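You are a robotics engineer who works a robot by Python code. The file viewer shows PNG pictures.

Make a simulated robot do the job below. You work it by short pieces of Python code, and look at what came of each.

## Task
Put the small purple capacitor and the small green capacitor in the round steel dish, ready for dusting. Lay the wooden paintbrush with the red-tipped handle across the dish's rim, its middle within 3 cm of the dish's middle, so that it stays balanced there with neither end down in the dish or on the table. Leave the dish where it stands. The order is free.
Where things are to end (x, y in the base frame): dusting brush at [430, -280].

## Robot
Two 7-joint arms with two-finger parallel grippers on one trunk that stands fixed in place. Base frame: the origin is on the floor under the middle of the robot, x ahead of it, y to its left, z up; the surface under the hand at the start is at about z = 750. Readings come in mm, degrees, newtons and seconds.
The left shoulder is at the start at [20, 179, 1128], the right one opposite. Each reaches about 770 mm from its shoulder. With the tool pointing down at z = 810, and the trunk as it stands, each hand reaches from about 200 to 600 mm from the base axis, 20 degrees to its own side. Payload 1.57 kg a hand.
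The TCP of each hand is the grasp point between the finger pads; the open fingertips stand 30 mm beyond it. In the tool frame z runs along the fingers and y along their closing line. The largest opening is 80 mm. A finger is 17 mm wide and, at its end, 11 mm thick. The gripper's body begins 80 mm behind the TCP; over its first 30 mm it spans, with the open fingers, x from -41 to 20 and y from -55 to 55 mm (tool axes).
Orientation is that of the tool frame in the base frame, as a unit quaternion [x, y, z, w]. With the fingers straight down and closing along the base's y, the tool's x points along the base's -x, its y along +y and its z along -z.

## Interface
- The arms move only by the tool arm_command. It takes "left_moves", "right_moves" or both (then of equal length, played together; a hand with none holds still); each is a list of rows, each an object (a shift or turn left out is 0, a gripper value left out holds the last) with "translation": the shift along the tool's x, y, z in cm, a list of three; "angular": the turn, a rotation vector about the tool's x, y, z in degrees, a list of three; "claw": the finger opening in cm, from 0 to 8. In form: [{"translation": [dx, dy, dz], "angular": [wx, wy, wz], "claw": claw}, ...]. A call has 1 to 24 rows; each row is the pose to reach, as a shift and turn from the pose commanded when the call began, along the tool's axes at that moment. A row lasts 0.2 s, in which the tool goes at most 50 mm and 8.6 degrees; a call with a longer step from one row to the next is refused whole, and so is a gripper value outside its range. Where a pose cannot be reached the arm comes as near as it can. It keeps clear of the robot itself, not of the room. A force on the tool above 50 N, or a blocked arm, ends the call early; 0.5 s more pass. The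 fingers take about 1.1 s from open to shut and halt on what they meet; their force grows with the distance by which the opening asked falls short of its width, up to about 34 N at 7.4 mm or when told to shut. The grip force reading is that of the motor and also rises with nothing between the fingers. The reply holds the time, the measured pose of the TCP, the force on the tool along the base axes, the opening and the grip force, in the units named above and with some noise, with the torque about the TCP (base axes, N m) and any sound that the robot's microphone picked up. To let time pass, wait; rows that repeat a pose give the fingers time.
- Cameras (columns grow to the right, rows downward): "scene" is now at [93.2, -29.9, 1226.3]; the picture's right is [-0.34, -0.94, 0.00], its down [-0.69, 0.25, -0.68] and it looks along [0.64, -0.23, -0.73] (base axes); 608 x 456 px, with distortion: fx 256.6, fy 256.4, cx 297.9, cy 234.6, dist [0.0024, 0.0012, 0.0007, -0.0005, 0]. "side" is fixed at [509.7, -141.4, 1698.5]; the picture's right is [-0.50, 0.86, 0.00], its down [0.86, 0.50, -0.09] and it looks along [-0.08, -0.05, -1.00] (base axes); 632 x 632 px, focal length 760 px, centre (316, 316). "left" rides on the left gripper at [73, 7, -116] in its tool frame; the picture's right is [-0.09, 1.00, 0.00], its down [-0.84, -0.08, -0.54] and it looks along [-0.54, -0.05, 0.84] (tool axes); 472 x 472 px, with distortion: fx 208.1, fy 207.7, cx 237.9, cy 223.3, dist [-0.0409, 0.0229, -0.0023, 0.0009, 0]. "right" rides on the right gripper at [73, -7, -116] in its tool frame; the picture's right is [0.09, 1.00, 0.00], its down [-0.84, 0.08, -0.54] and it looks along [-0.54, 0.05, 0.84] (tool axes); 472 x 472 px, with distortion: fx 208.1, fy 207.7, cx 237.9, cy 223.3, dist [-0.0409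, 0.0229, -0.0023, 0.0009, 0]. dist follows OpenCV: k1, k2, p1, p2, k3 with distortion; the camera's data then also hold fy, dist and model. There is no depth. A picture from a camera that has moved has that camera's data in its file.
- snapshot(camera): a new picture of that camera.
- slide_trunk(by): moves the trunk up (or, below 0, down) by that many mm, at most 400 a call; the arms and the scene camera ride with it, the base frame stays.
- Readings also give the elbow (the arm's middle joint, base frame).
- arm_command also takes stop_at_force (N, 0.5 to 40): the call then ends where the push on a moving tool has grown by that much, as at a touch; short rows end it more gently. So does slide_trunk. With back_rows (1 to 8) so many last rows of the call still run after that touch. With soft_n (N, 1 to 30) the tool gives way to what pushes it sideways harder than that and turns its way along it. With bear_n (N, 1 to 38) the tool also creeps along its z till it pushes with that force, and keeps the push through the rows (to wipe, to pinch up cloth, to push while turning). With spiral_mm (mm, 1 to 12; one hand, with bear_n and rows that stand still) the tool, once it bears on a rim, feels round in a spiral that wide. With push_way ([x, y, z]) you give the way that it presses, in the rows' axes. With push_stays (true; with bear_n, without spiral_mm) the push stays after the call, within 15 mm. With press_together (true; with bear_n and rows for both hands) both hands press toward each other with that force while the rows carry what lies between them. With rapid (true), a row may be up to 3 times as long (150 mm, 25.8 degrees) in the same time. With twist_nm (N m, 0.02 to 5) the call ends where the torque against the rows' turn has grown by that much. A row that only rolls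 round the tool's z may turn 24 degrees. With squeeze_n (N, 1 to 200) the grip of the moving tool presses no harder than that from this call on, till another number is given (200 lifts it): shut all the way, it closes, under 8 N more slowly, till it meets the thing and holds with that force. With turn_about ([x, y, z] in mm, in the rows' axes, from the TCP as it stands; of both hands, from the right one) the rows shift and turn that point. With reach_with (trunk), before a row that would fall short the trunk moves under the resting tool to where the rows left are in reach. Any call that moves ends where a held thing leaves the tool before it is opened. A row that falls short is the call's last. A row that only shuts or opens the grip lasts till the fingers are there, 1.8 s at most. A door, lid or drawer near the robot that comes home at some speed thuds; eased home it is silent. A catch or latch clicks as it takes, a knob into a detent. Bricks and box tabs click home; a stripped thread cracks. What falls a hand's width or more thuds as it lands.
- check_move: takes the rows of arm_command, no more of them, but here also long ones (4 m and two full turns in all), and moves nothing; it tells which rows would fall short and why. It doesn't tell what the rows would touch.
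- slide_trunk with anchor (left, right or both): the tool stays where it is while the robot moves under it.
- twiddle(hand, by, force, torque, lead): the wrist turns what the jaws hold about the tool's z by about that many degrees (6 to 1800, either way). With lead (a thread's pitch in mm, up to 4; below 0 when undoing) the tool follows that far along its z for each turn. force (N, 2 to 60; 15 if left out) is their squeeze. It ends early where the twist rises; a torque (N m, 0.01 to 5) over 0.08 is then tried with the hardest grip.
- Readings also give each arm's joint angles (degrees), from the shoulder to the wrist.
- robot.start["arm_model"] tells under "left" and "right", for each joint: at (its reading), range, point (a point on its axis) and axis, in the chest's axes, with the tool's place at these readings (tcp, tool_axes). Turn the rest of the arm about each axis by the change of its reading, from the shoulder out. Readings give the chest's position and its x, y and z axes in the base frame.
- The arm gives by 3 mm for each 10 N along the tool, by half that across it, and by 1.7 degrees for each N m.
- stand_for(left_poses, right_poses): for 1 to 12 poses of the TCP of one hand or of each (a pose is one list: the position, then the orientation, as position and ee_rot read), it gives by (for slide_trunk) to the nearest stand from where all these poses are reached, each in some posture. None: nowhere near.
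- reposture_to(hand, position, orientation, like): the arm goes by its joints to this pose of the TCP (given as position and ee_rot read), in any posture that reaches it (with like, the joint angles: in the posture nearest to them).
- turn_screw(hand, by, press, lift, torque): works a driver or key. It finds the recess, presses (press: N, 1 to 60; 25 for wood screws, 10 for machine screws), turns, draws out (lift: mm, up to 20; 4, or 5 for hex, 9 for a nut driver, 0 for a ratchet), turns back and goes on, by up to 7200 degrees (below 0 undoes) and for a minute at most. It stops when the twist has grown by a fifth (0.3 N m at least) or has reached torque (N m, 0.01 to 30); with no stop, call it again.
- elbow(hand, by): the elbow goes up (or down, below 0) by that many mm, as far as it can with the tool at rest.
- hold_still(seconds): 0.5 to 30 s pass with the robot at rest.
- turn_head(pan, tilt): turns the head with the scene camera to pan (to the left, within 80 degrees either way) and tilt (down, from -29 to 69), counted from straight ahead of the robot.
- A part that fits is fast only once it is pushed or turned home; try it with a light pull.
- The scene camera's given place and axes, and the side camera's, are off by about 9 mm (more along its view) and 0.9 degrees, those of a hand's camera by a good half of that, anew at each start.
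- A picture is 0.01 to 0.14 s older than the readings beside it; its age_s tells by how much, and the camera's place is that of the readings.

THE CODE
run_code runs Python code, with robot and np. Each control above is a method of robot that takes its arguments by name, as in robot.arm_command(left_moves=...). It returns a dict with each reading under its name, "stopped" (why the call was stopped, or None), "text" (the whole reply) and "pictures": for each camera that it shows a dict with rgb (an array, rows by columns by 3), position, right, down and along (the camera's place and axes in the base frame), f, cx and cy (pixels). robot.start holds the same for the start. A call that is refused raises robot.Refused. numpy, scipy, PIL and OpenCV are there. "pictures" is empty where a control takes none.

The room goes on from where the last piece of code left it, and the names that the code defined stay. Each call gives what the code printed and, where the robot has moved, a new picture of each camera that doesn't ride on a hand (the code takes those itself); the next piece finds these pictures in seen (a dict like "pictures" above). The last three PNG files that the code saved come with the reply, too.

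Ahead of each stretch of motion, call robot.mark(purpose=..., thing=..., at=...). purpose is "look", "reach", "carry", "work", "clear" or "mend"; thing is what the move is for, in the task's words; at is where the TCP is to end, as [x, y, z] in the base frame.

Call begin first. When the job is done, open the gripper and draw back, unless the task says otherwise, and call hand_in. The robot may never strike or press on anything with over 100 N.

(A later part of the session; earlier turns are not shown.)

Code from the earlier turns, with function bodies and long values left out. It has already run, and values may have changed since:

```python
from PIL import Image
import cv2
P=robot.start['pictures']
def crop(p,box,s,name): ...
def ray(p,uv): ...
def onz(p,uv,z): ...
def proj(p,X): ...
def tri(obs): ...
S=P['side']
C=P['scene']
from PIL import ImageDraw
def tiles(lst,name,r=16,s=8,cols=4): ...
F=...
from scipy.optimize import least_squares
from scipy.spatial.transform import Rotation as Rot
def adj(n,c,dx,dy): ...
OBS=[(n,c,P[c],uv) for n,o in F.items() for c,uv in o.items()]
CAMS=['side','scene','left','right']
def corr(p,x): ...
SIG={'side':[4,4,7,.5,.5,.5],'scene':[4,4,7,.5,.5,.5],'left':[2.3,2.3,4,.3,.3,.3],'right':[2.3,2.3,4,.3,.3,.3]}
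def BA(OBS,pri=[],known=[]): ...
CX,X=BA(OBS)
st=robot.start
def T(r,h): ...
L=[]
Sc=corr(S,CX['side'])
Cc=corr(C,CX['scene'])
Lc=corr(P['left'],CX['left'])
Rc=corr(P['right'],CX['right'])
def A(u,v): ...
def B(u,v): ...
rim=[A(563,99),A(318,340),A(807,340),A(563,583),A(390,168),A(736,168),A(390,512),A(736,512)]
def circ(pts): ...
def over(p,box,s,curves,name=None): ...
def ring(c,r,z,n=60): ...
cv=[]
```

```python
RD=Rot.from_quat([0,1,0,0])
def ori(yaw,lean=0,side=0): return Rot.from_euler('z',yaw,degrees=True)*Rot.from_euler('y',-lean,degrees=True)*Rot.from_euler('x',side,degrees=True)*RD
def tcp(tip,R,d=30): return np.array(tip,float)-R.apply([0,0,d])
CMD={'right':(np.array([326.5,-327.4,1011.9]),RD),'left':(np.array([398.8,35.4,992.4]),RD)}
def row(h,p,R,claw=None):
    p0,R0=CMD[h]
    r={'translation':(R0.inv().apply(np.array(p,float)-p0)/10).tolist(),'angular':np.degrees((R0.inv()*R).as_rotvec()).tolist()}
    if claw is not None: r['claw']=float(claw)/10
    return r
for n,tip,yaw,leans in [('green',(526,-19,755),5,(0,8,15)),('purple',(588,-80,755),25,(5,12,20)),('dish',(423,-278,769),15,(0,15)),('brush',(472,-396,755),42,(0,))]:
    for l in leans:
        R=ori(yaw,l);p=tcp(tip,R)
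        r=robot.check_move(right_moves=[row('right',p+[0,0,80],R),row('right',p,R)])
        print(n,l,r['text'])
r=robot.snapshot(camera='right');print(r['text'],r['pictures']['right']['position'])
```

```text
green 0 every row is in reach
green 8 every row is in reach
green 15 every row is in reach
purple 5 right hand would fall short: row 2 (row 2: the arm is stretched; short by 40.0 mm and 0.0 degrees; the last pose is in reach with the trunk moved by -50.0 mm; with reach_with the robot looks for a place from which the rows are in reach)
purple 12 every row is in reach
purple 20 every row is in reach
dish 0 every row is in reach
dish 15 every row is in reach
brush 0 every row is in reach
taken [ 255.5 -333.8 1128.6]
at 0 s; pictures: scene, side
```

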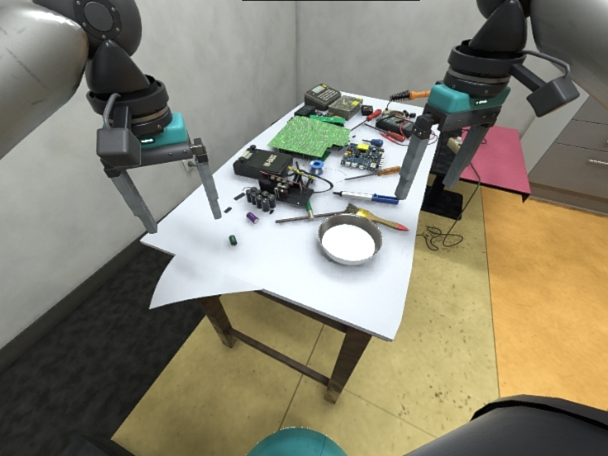

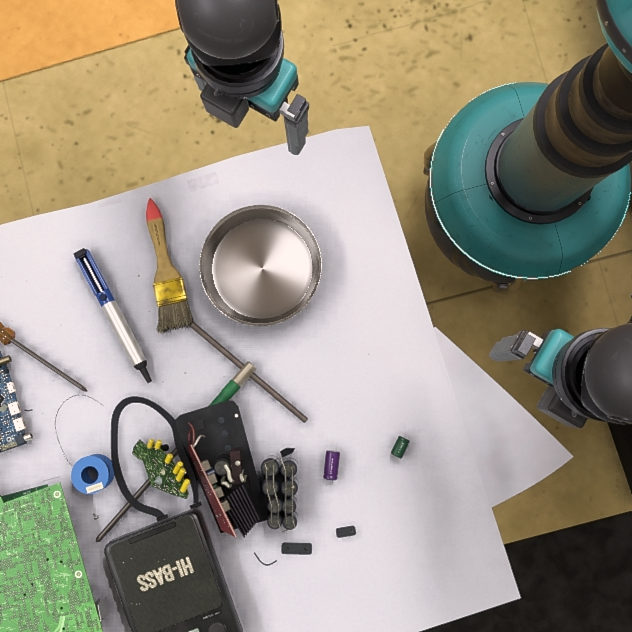

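```python
from scipy.spatial.transform import Slerp
from math import comb
def bez(ctrl,n=400):
    ctrl=np.array(ctrl,float);k=len(ctrl)-1;t=np.linspace(0,1,n)[:,None]
    return sum(comb(k,i)*t**i*(1-t)**(k-i)*ctrl[i] for i in range(k+1))
def plan(h,ctrl,R1=None,claw=None,step=40,n=None,rwin=(0,1),cwin=(0,1)):
    p0,R0=CMD[h];R1=R0 if R1 is None else R1
    c=bez([p0]+list(ctrl));s=np.r_[0,np.cumsum(np.linalg.norm(np.diff(c,axis=0),axis=1))]
    sl=Slerp([0,1],Rot.concatenate([R0,R1]))
    for N in ([n] if n else range(2,25)):
        t=np.arange(N+1)/N;u=0.35*t+0.65*(3*t**2-2*t**3)
        ps=np.array([np.interp(u*s[-1],s,c[:,j]) for j in range(3)]).T
        Rs=sl(np.clip((u-rwin[0])/(rwin[1]-rwin[0]),0,1))
        if np.linalg.norm(np.diff(ps,axis=0),axis=1).max()<=step and np.degrees((Rs[:-1].inv()*Rs[1:]).magnitude()).max()<=7.5: break
    cl=[None]*(N+1) if claw is None else claw[0]+(claw[1]-claw[0])*np.clip((t-cwin[0])/(cwin[1]-cwin[0]),0,1)
    return [row(h,ps[i],Rs[i],cl[i]) for i in range(1,N+1)],(ps[-1],R1)
def show(r,h='right'):
    p,R=T(r,h)
    print('t',r['time_s'],'stopped',r['stopped'],'pos',p,'cmd',CMD[h][0],'rot err',np.degrees((CMD[h][1].inv()*R).as_rotvec()),'F',r[h+'_force'],'w',r[h+'_grip_width'],'gf',r[h+'_grasp_force'],'elbow',r[h+'_elbow'],'chest',r['chest position'])
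    for l in r['text'].splitlines():
        if 'sound' in l.lower() or 'heard' in l.lower(): print(l)
def go(pl,**kw):
    global last
    rows,end=pl
    last=robot.arm_command(right_moves=rows,**kw)
    CMD['right']=end if not last['stopped'] else T(last,'right')
    show(last);return last
for l in (0,10):
  for dy in (0,20,40,60):
    R=ori(5,l);p=tcp((526,-19+dy,755),R)
    pl=plan('right',[(430,-250,900),p+[0,-10,130],p],R,(80,40))
    print(l,dy,len(pl[0]),robot.check_move(right_moves=pl[0])['text'])
```

```text
0 0 15 every row is in reach
0 20 16 every row is in reach
0 40 16 right hand would fall short: row 16 (row 16: the arm would meet the other arm; short by 14.0 mm and 0.0 degrees; the last pose is in reach with the trunk moved by -50.0 mm; with reach_with the robot looks for a place from which the rows are in reach)
0 60 17 right hand would fall short: row 15, 16, 17 (row 15: the arm would meet the other arm; short by 12.0 mm and 0.0 degrees; the last pose is in reach with the trunk moved by -150.0 mm; with reach_with the robot looks for a place from which the rows are in reach)
10 0 15 every row is in reach
10 20 16 every row is in reach
10 40 16 right hand would fall short: row 16 (row 16: the arm would meet the other arm; short by 13.0 mm and 0.0 degrees; the last pose is in reach with the trunk moved by -50.0 mm; with reach_with the robot looks for a place from which the rows are in reach)
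10 60 17 right hand would fall short: row 15, 16, 17 (row 15: the arm would meet the other arm; short by 23.0 mm and 1.0 degrees; no clear posture reaches the last pose from here; it does with the tool turned by [15.0, 1.0, 3.0] degrees about the base axes; with reach_with the robot looks for a place from which the rows are in reach)
at 0 s; pictures: scene, side
```

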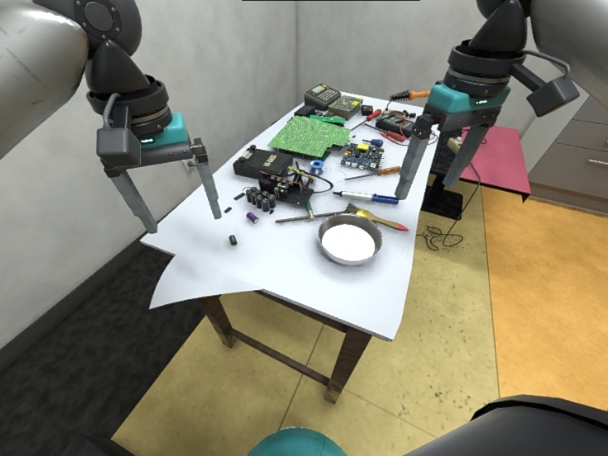

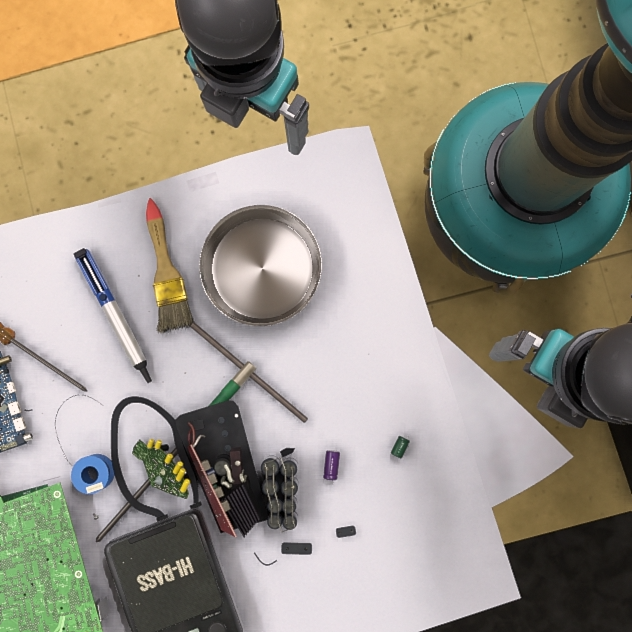

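```python
Rg=ori(5,8);pg=tcp((526,-19,755),Rg)
robot.mark(purpose='reach',thing='small green capacitor',at=pg.tolist())
pre=pg+[0,0,38]
pl=plan('right',[(430,-240,930),pre+[0,-15,70],pre],Rg,(80,38),cwin=(0.1,0.8))
print(len(pl[0]),robot.check_move(right_moves=pl[0])['text'])
r1=go(pl)
def snap(c): return robot.snapshot(camera=c)['pictures'][c]
H1=snap('right');L1=snap('left')
over(corr(H1,CX['right']),(0,0,472,472),2,[('red',list(X.values()))],'a.png')
over(corr(L1,CX['left']),(0,0,472,472),2,[('red',list(X.values()))],'b.png')
```

```text
14 every row is in reach
t 3.3 stopped None pos [521.1 -19.1 822.4] cmd [521.8 -19.4 822.7] rot err [ 0.2  0.1 -0.4] F [0.6, -0.2, 0.2] w 39.2 gf 0.1 elbow [295.3, -206.1, 1038.1] chest [-0.3, -1.0, 1128.7]
at 3 s; pictures: scene, side, a.png, b.png
```

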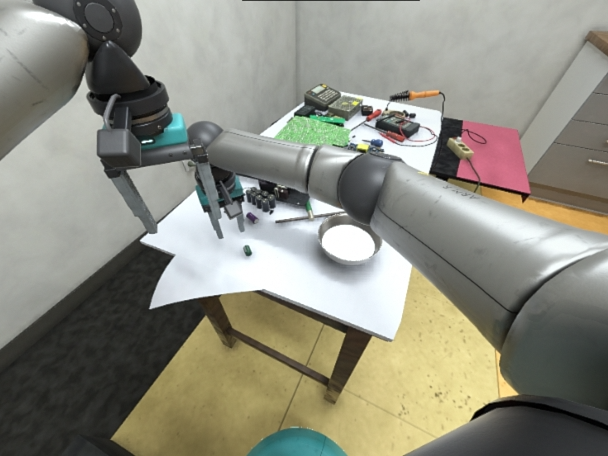

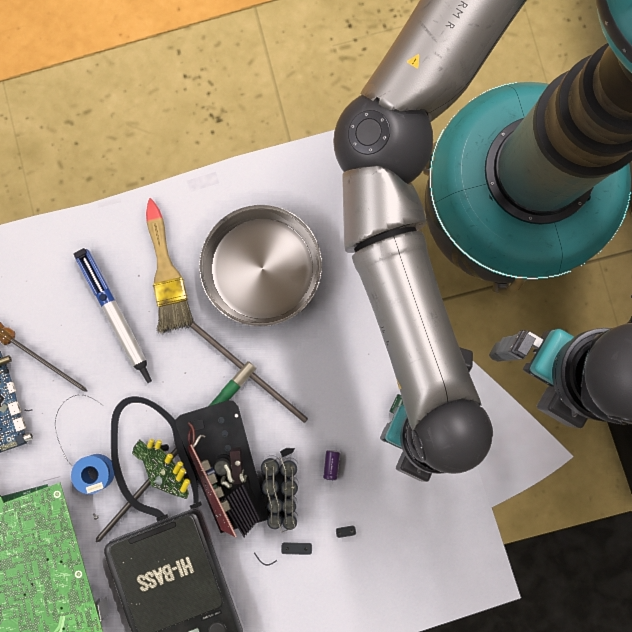

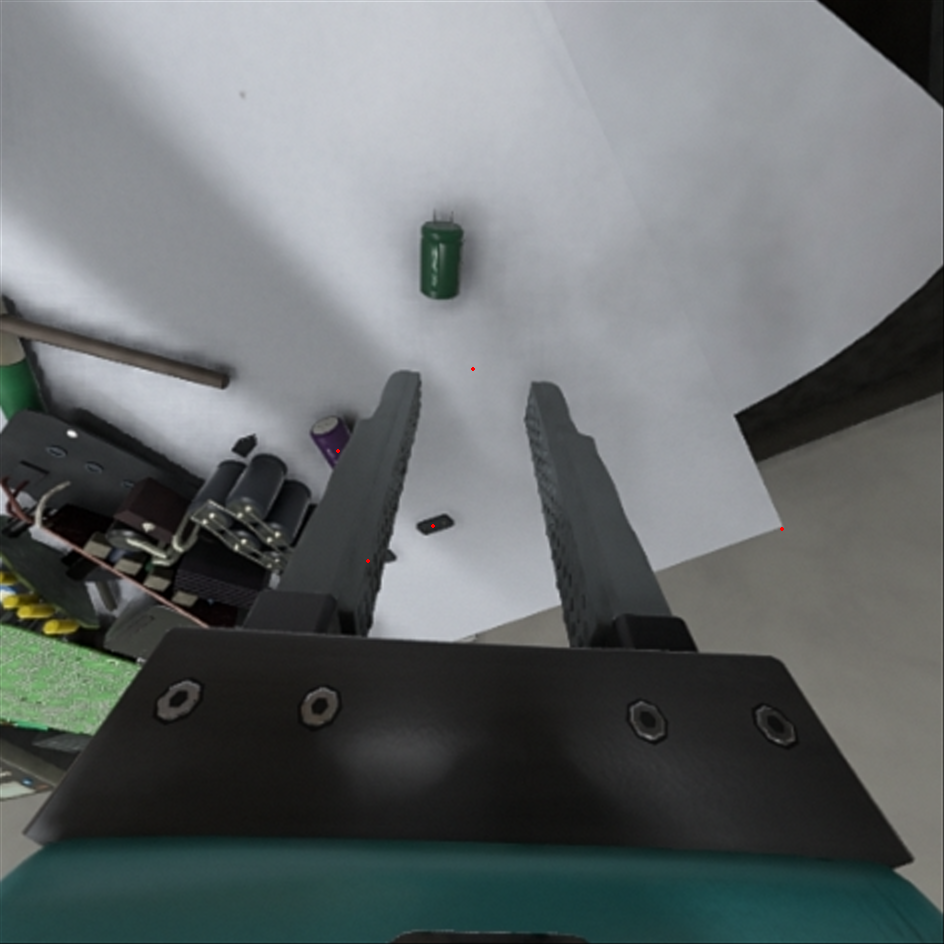

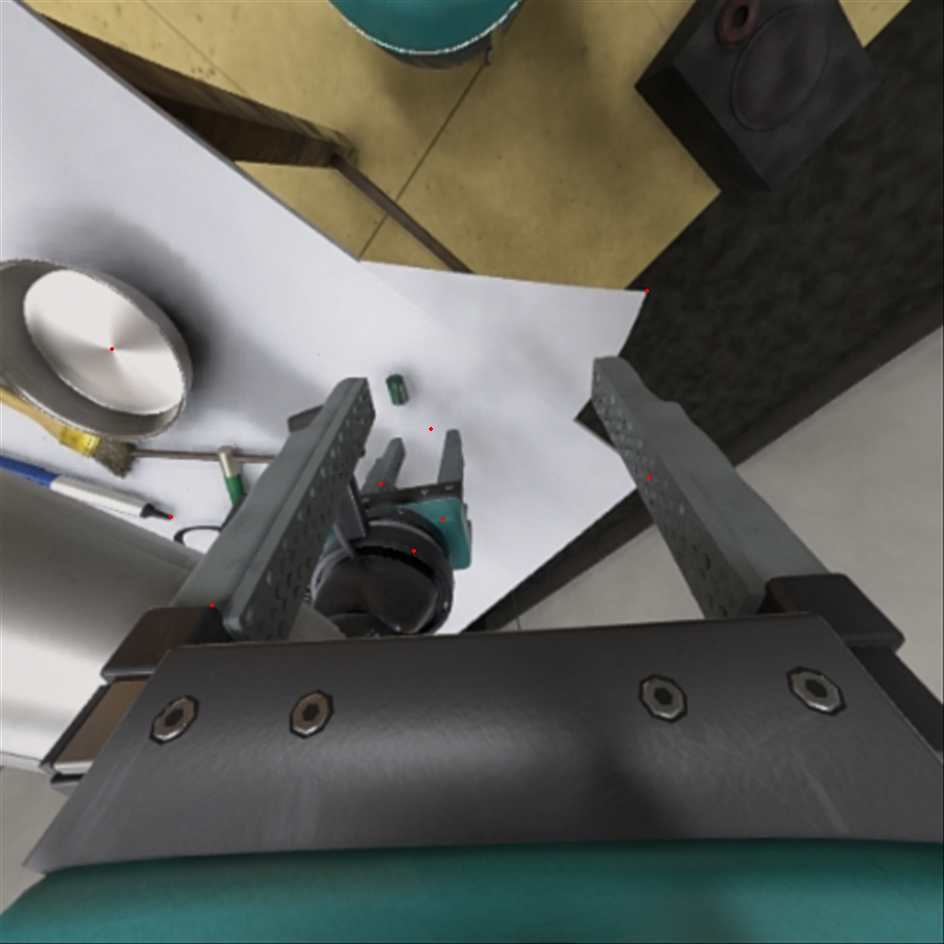

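```python
def blob(p,uv,r,kind):
    a=p['rgb'].astype(int);u,v=int(uv[0]),int(uv[1]);w=a[v-r:v+r,u-r:u+r]
    m=(w[...,1]-w[...,0]>12)&(w[...,1]-w[...,2]>2) if kind=='g' else (w[...,2]-w[...,1]>18)&(w[...,0]-w[...,1]>8)
    ys,xs=np.nonzero(m);return np.array([xs.mean()+u-r,ys.mean()+v-r])
H1b=snap('right');C1=snap('scene')
print(blob(H1,(220,130),30,'g'),blob(H1b,(220,130),30,'g'))
new=[('green2','right',H1,(220.3,129.3)),('green2','left',L1,(198.5,194.5)),('green2','scene',C1,(247.2,250)),('chipS','right',H1,(217.2,261.7)),('corner3','right',H1,(390.7,264)),
('rodend','right',H1,(112,190)),('rodend','side',S,(305.3,420)),('rodend','scene',C,(275.5,221.3)),('speck','right',H1,(121,47)),('speck','left',P['left'],(159,177)),('blk','right',H1,(122.3,222.5)),('blk','side',S,(287,451.5)),('blk','scene',C,(271.3,211.3))]
tiles([(p,uv,n+' '+c) for n,c,p,uv in new],'a.png',r=25,s=5)
crop(H1,(130,90,310,270),5,'b.png')
```

```text
code10:5: RuntimeWarning: Mean of empty slice.
  ys,xs=np.nonzero(m);return np.array([xs.mean()+u-r,ys.mean()+v-r])
numpy/_core/_methods.py:144: RuntimeWarning: invalid value encountered in scalar divide
  ret = ret.dtype.type(ret / rcount)
[219.7 130.5] [nan nan]
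at 4 s; pictures: a.png, b.png
```

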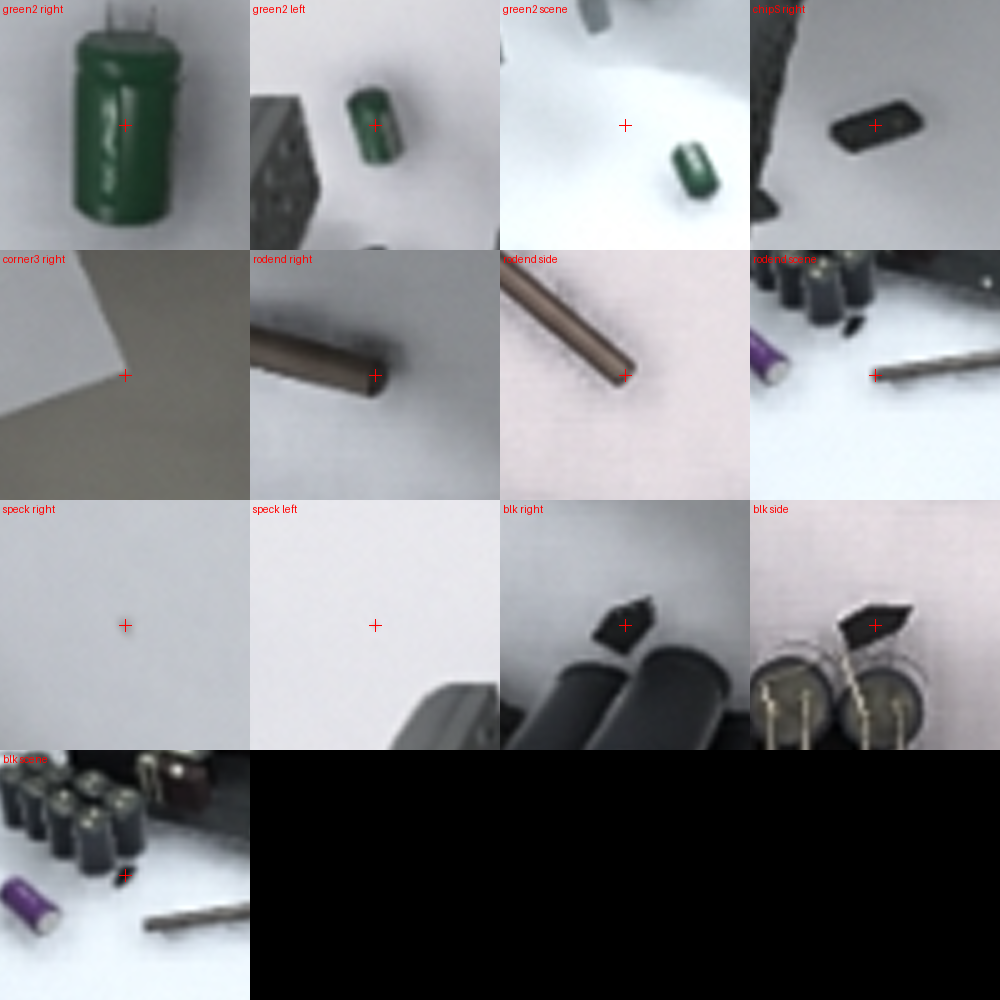

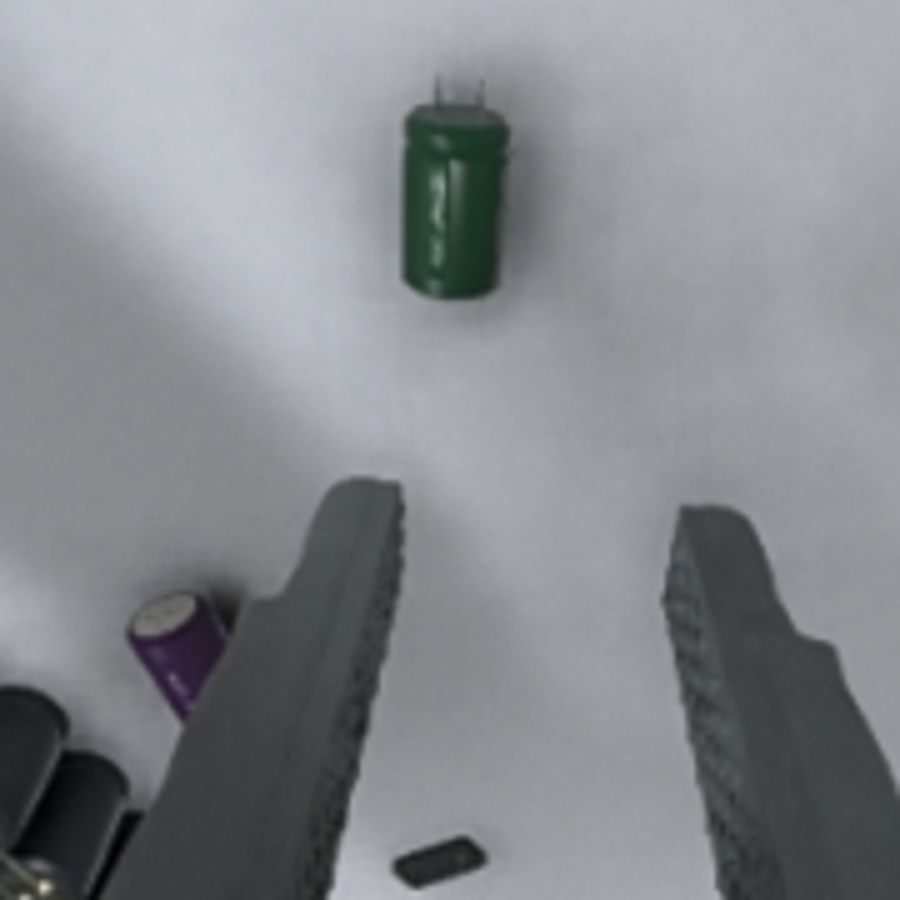

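```python
H2=snap('right');C2=snap('scene');L2=snap('left');S2=snap('side')
def gb(p):
    a=p['rgb'].astype(int);m=((a[...,1]-a[...,0]>12)&(a[...,1]-a[...,2]>4)).astype('uint8')
    n,lab,stt,cen=cv2.connectedComponentsWithStats(m);return [(cen[i],stt[i,4]) for i in range(1,n) if stt[i,4]>25]
print(gb(H1b));print(gb(H2))
print(blob(C1,(261,259),15,'g'))
crop(H2,(0,0,472,472),2,'a.png');crop(L2,(0,60,300,300),3,'b.png');crop(C2,(160,170,400,330),4,'c.png')
```

```text
[(array([178.1,  56.8]), np.int32(993)), (array([  8.1, 194.3]), np.int32(441)), (array([ 28.9, 340.9]), np.int32(2819))]
[(array([178.1,  56.8]), np.int32(993)), (array([  8.1, 194.2]), np.int32(437)), (array([ 28.9, 340.9]), np.int32(2814))]
[261.3 258.5]
at 4 s; pictures: a.png, b.png, c.png
```

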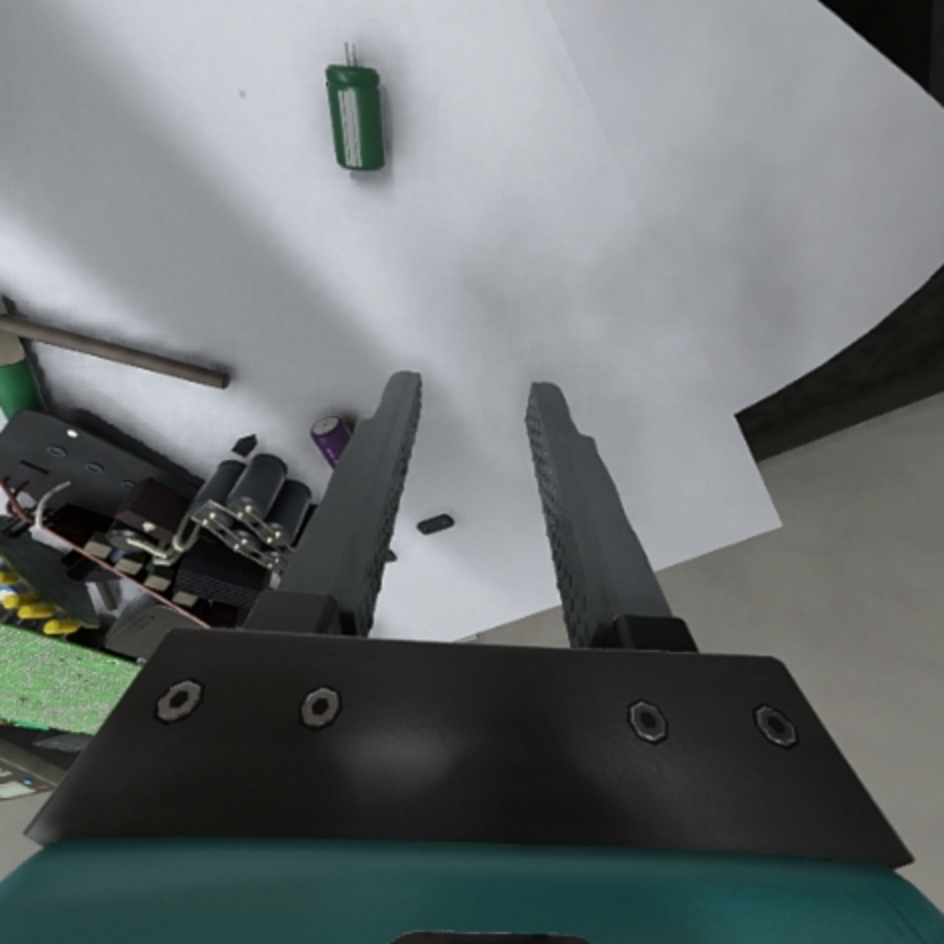

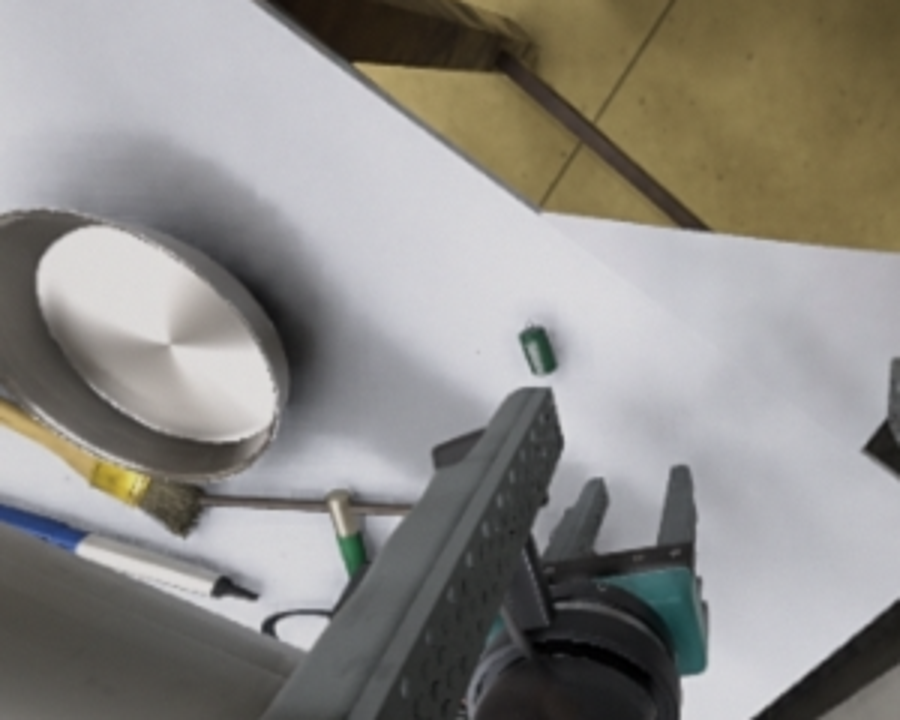

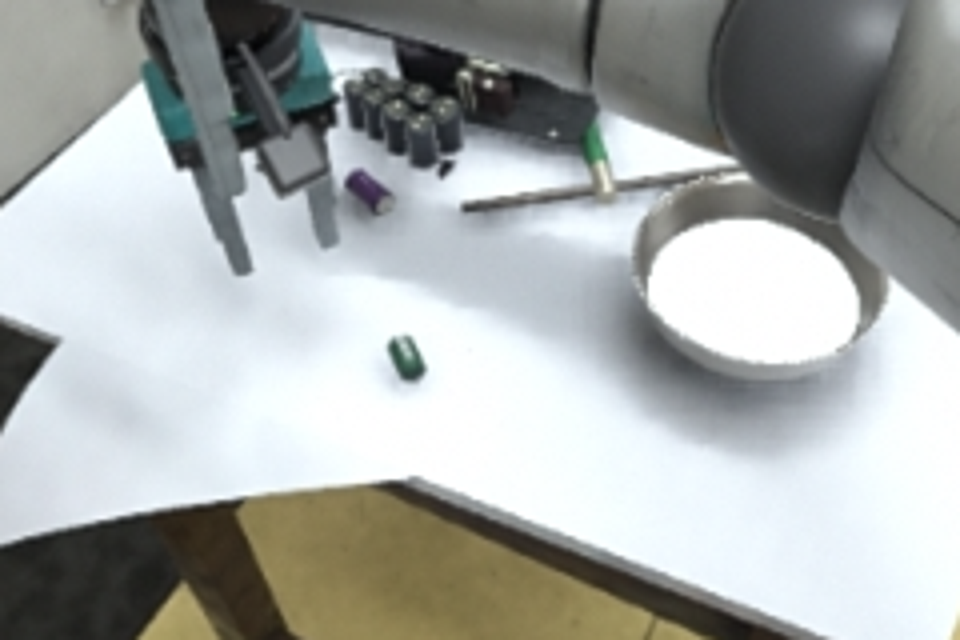

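```python
new=[('green2','right',H2,(177.5,58.6)),('green2','left',L2,(178.8,176.2)),('green2','scene',C2,(261.3,259))]+new[3:]
OBS2=OBS+new
CX,X=BA(OBS2,pri=[lambda X:(X['green2'][2]-X['green'][2])/0.5,lambda X:(X['green2'][2]-7.2-X['speck'][2])/0.7,lambda X:(X['corner1'][2]-X['corner3'][2])/1.0,lambda X:(X['speck'][2]-750)/4])
Hc=corr(H2,CX['right']);zg=X['green2'][2]
a,b=onz(Hc,(176,35),zg),onz(Hc,(180,82),zg);print(a,b,np.degrees(np.arctan2(*(b-a)[1::-1])))
crop(H2,(140,10,220,100),10,'a.png')
for l in (0,8):
    R=ori(5,l);p=tcp((*X['green2'][:2],755),R)
    pl=plan('right',[p+[10,5,45],p+[0,0,40],p],R,step=25)
    print(l,len(pl[0]),robot.check_move(right_moves=pl[0])['text'])
```

```text
cost 16.72794259563455 n 55
side [-2.7 -1.8 -7.5 -0.3 -0.3 -0.3]
scene [  3.6   1.4 -10.2  -0.6  -0.1  -0.5]
left [-1.1  0.9  7.8 -0.   0.2 -0.3]
right [ 2.9 -0.6  2.   0.2 -0.3  0.2]
blk [ 603.4 -135.7  752.3] [2.2 1.8 2.2]
chipL [698.  -65.3 752.6] [2.4 1.8 2.5]
chipS [650.1 -23.8 751.7] [2.3 1.8 2.2]
corner1 [ 192.6 -257.7  751. ] [2.2 1.9 2.3]
corner2 [425.1 182.8 722. ] [2.1 2.  2.5]
corner3 [610.4 200.1 751. ] [2.2 2.  2.2]
dish [ 423.6 -278.6  764.9] [2.2 1.8 2.3]
green [526.7 -18.9 760. ] [2.1 1.7 2.1]
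green2 [446.3 -71.3 760.1] [2.  1.7 2.1]
pumptip [ 616.1 -327.1  760.3] [2.4 1.9 2.5]
purple [589.5 -80.7 759.1] [2.2 1.8 2.4]
rodend [ 558.3 -135.9  756.1] [2.2 1.8 2.2]
speck [ 447.2 -109.   752.8] [2.1 1.8 2.2]
spool [ 745.3 -326.6  781.1] [2.5 2.  2.7]
tip [ 417.4 -449.7  757.4] [2.4 2.1 2.9]
[435.3 -72.  760.1] [458.5 -69.7 760.1] 5.800172644866509
0 7 every row is in reach
8 7 every row is in reach
at 4 s; pictures: scene, side, a.png
```

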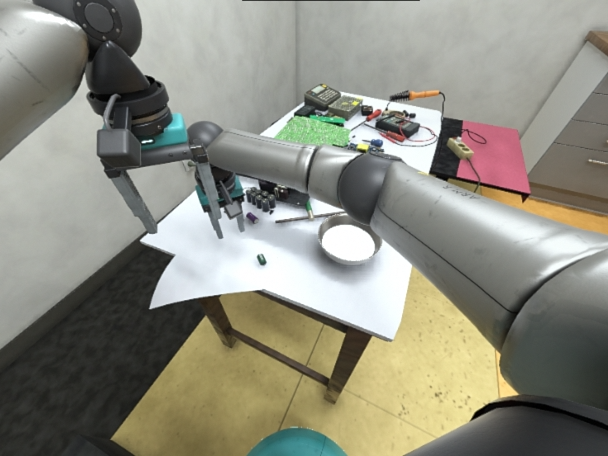

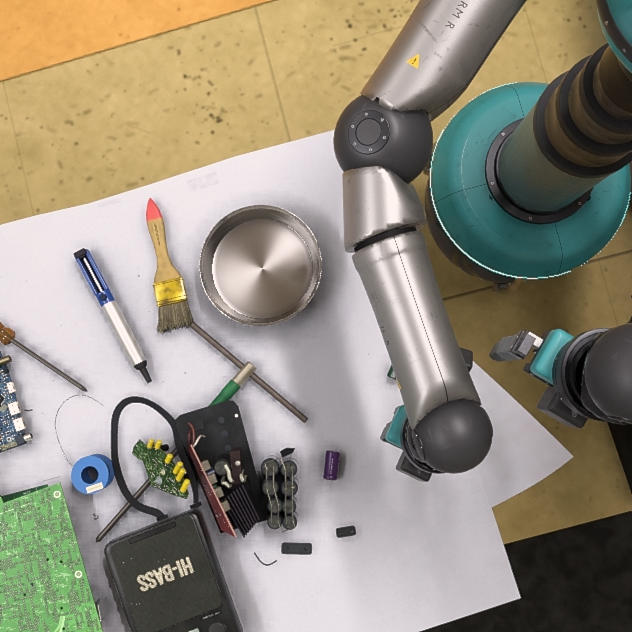

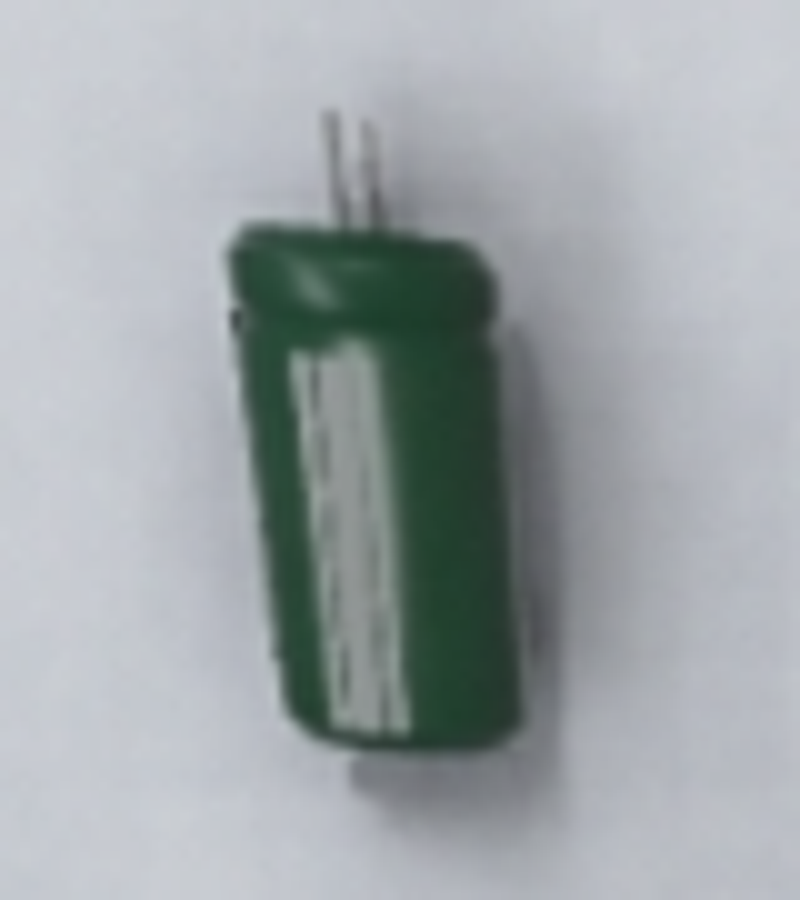

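```python
Rg=ori(5.5,0);pg=tcp((446.6,-71.1,754),Rg)
robot.mark(purpose='reach',thing='small green capacitor',at=pg.tolist())
pl=plan('right',[pg+[10,2,45],pg+[0,0,45],pg],Rg,step=25)
print(len(pl[0]),robot.check_move(right_moves=pl[0])['text'])
r2=go(pl)
H3=snap('right');C3=snap('scene')
over(corr(H3,CX['right']),(150,110,330,290),5,[('red',[X['green2']])],'a.png')
crop(C3,(220,210,300,290),10,'b.png')
```

```text
7 every row is in reach
t 5.5 stopped None pos [445.7 -70.1 783. ] cmd [446.6 -71.1 784. ] rot err [-0.1 -0.2 -0.1] F [0.2, -0.4, 0.5] w 39.2 gf 0.0 elbow [268.1, -276.5, 1008.2] chest [-0.2, -0.8, 1128.7]
at 6 s; pictures: scene, side, a.png, b.png
```

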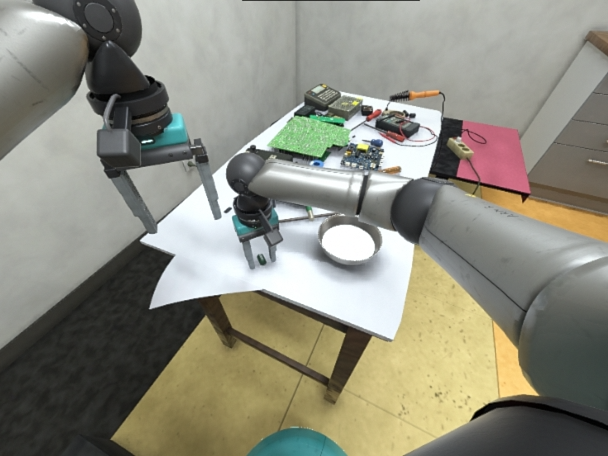

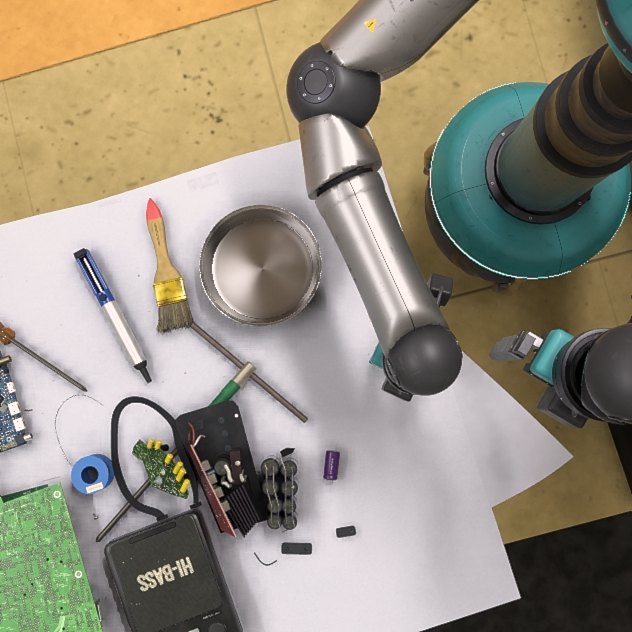

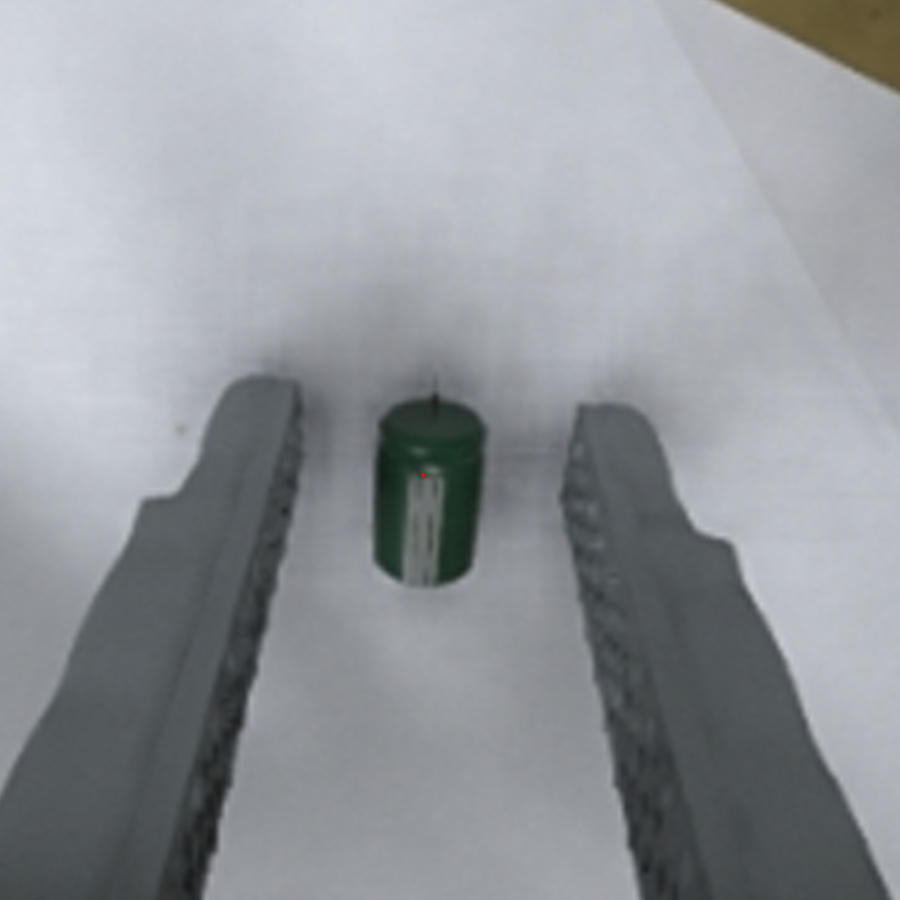

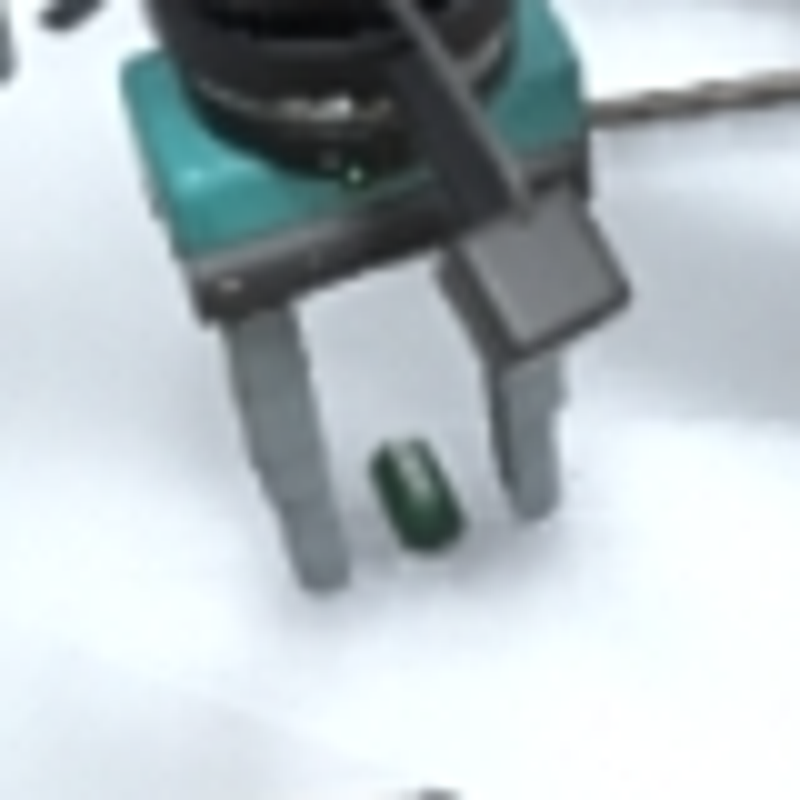

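```python
def grip(w,**kw):
    global last
    last=robot.arm_command(right_moves=[{'claw':w/10}],**kw);show(last);return last
r=grip(0,squeeze_n=14)
if 10<r['right_grip_width']<18:
    Rd=ori(15,0);pd=np.array([426,-298,796.5])
    robot.mark(purpose='carry',thing='small green capacitor',at=pd.tolist())
    pl=plan('right',[pg+[0,0,105],pd+[0,0,115],pd+[0,0,7]],Rd,step=38)
    print(len(pl[0]),robot.check_move(right_moves=pl[0])['text'])
    if 'every row' in robot.check_move(right_moves=pl[0])['text']:
        go(pl)
        H4=snap('right')
        over(corr(H4,CX['right']),(0,0,472,472),2,[('red',list(X.values())),('lime',ring((423.2,-278.7),74,794.5))],'a.png')
```

```text
t 7.3 stopped None pos [445.8 -71.7 784.1] cmd [446.6 -71.1 784. ] rot err [ 0.1 -0.2 -0.1] F [0.4, 0.6, 0.6] w 15.4 gf 11.6 elbow [267.4, -274.4, 1005.9] chest [-0.3, -0.9, 1128.7]
11 every row is in reach
t 10.0 stopped None pos [ 425.7 -298.5  804.8] cmd [ 426.  -298.   803.5] rot err [ 0.3 -0.2 -0.2] F [0.0, 0.1, -0.3] w 15.4 gf 11.5 elbow [181.4, -408.5, 1045.4] chest [-0.6, 0.2, 1127.1]
at 10 s; pictures: scene, side, a.png
```

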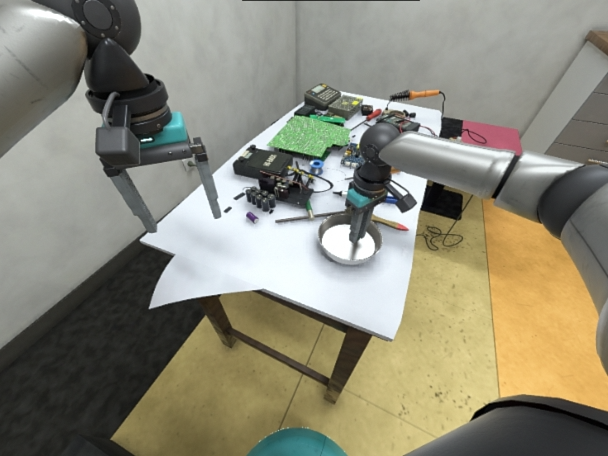

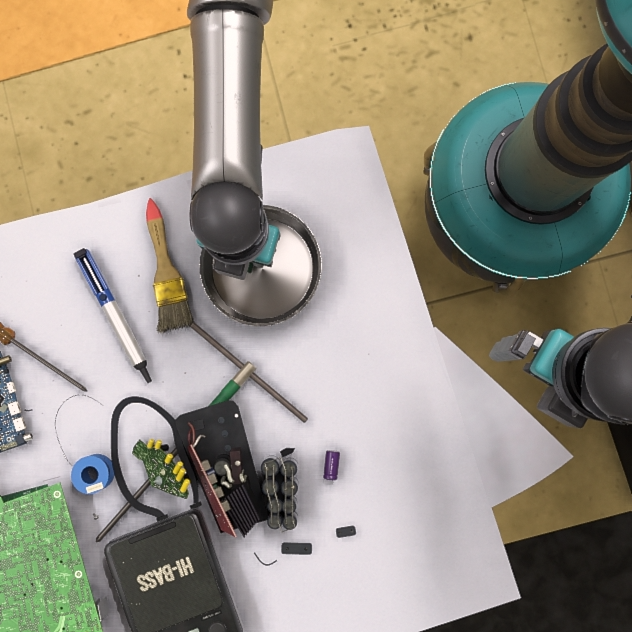

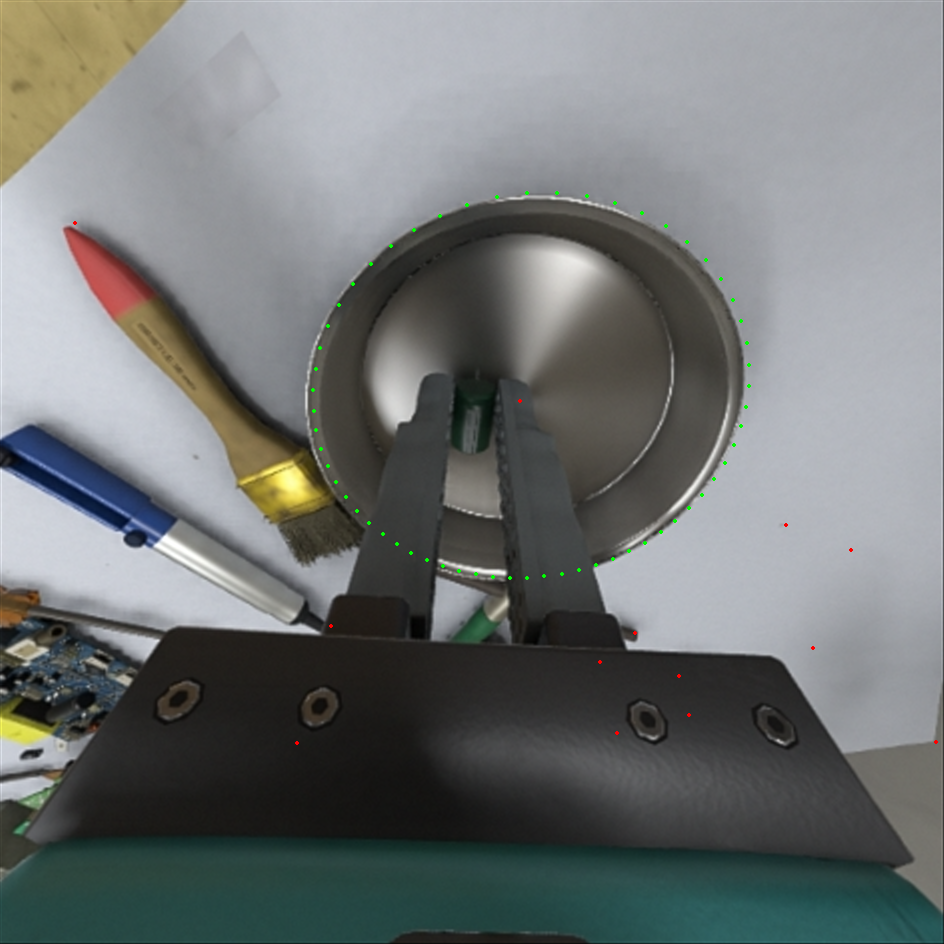

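```python
def lower(d,f=2.5,stepmm=3):
    p0,R0=CMD['right'];n=int(np.ceil(d/stepmm))
    rows=[row('right',p0-[0,0,d*(i+1)/n],R0) for i in range(n)]
    return go((rows,(p0-[0,0,d],R0)),stop_at_force=f)
r=lower(21);print(r['text'])
```

```text
t 11.2 stopped stopped in row 3 (right hand): the force on the tool changed by as much as was asked; the commanded pose now lies on the row's line, as far along as the tool got pos [ 426.  -297.9  798.3] cmd [ 426.  -297.9  798.3] rot err [0. 0. 0.] F [-1.0, -0.7, 0.3] w 15.4 gf 12.0 elbow [182.5, -406.6, 1040.0] chest [-0.6, 0.2, 1127.1]
time_s: 11.2
left_position: [398.4, 35.4, 992.9]
left_ee_rot: [0.0, 1.0, 0.0, 0.001]
left_force: [-1.2, -0.4, -0.4]
left_ft_torque: [0.02, 0.0, 0.01]
left_grip_width: 79.9
left_grasp_force: 0.1
left_joint angles: [79.7, 21.0, -61.8, 97.4, 82.8, -115.3, 72.5]
left_elbow: [300.0, 258.6, 1091.5]
right_position: [426.0, -297.9, 798.3]
right_ee_rot: [-0.132, 0.991, -0.001, 0.002]
right_force: [-1.0, -0.7, 0.3]
right_ft_torque: [0.0, 0.02, 0.03]
right_grip_width: 15.4
right_grasp_force: 12.0
right_joint angles: [59.3, 56.7, -69.3, 89.2, 73.5, -84.2, 15.3]
right_elbow: [182.5, -406.6, 1040.0]
right joints allow a turn about the tool's z of: [160.0, -190.0]
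trunk travel left (down, up): [-181.0, 389.0]
chest position: [-0.6, 0.2, 1127.1]
chest axes: [[1.0, 0.0, 0.0001], [0.0, 1.0, 0.0], [-0.0001, 0.0, 1.0]]
head pan, tilt: [-19.8, 47.0]
stopped in row 3 (right hand): the force on the tool changed by as much as was asked; the commanded pose now lies on the row's line, as far along as the tool got
at 11 s; pictures: scene, side
```

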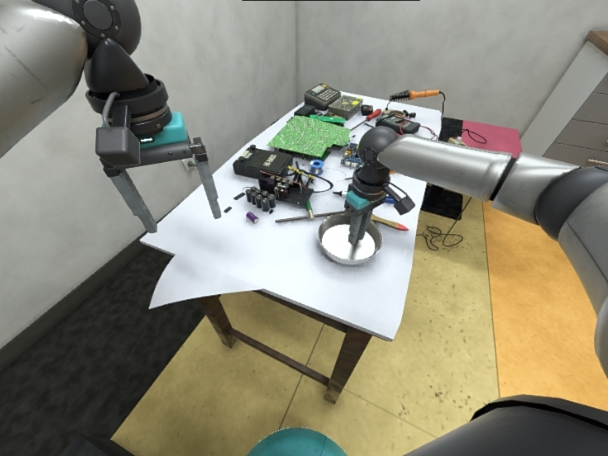

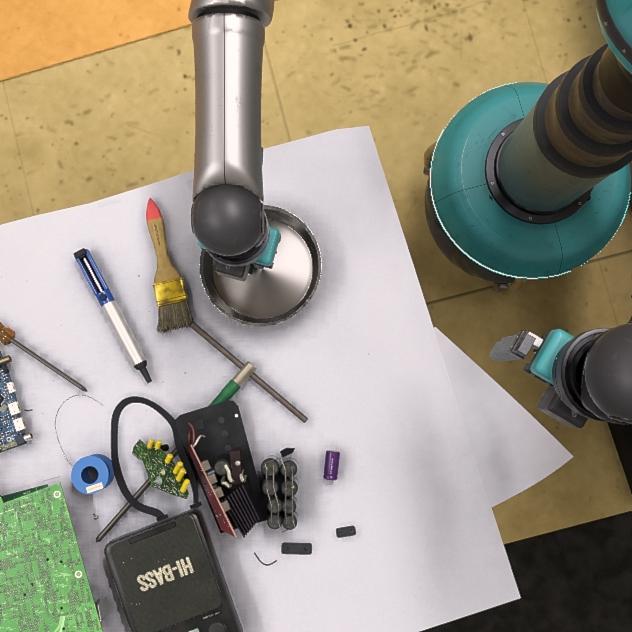

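```python
robot.mark(purpose='clear',thing='small green capacitor',at=CMD['right'][0].tolist())
grip(32)
H5=snap('right')
Rp=ori(25,14);pp=tcp((590.5,-80.2,755),Rp)
robot.mark(purpose='reach',thing='small purple capacitor',at=pp.tolist())
p0=CMD['right'][0];pre=pp-Rp.apply([0,0,30])
pl=plan('right',[p0+[0,0,120],pre+[-25,-10,85],pre],Rp,step=38,rwin=(0.12,0.95))
ck=robot.check_move(right_moves=pl[0]+[row('right',pp,Rp)])['text'];print(len(pl[0]),ck)
if 'every row' in ck:
    go(pl);H6=snap('right')
    over(corr(H6,CX['right']),(90,60,390,360),3,[('red',list(X.values()))],'a.png')
```

```text
t 11.8 stopped None pos [ 426.  -297.8  798.3] cmd [ 426.  -297.9  798.3] rot err [0. 0. 0.] F [-0.1, 0.1, -0.7] w 32.4 gf 0.0 elbow [182.5, -406.6, 1040.0] chest [-0.5, 0.2, 1127.1]
12 every row is in reach
t 14.5 stopped None pos [576.  -86.2 812.9] cmd [577.3 -86.3 813.2] rot err [-0.2  0.4  0. ] F [0.1, -0.6, 0.5] w 32.4 gf 0.0 elbow [294.2, -231.2, 1038.6] chest [-0.5, 0.2, 1127.2]
at 15 s; pictures: scene, side, a.png
```

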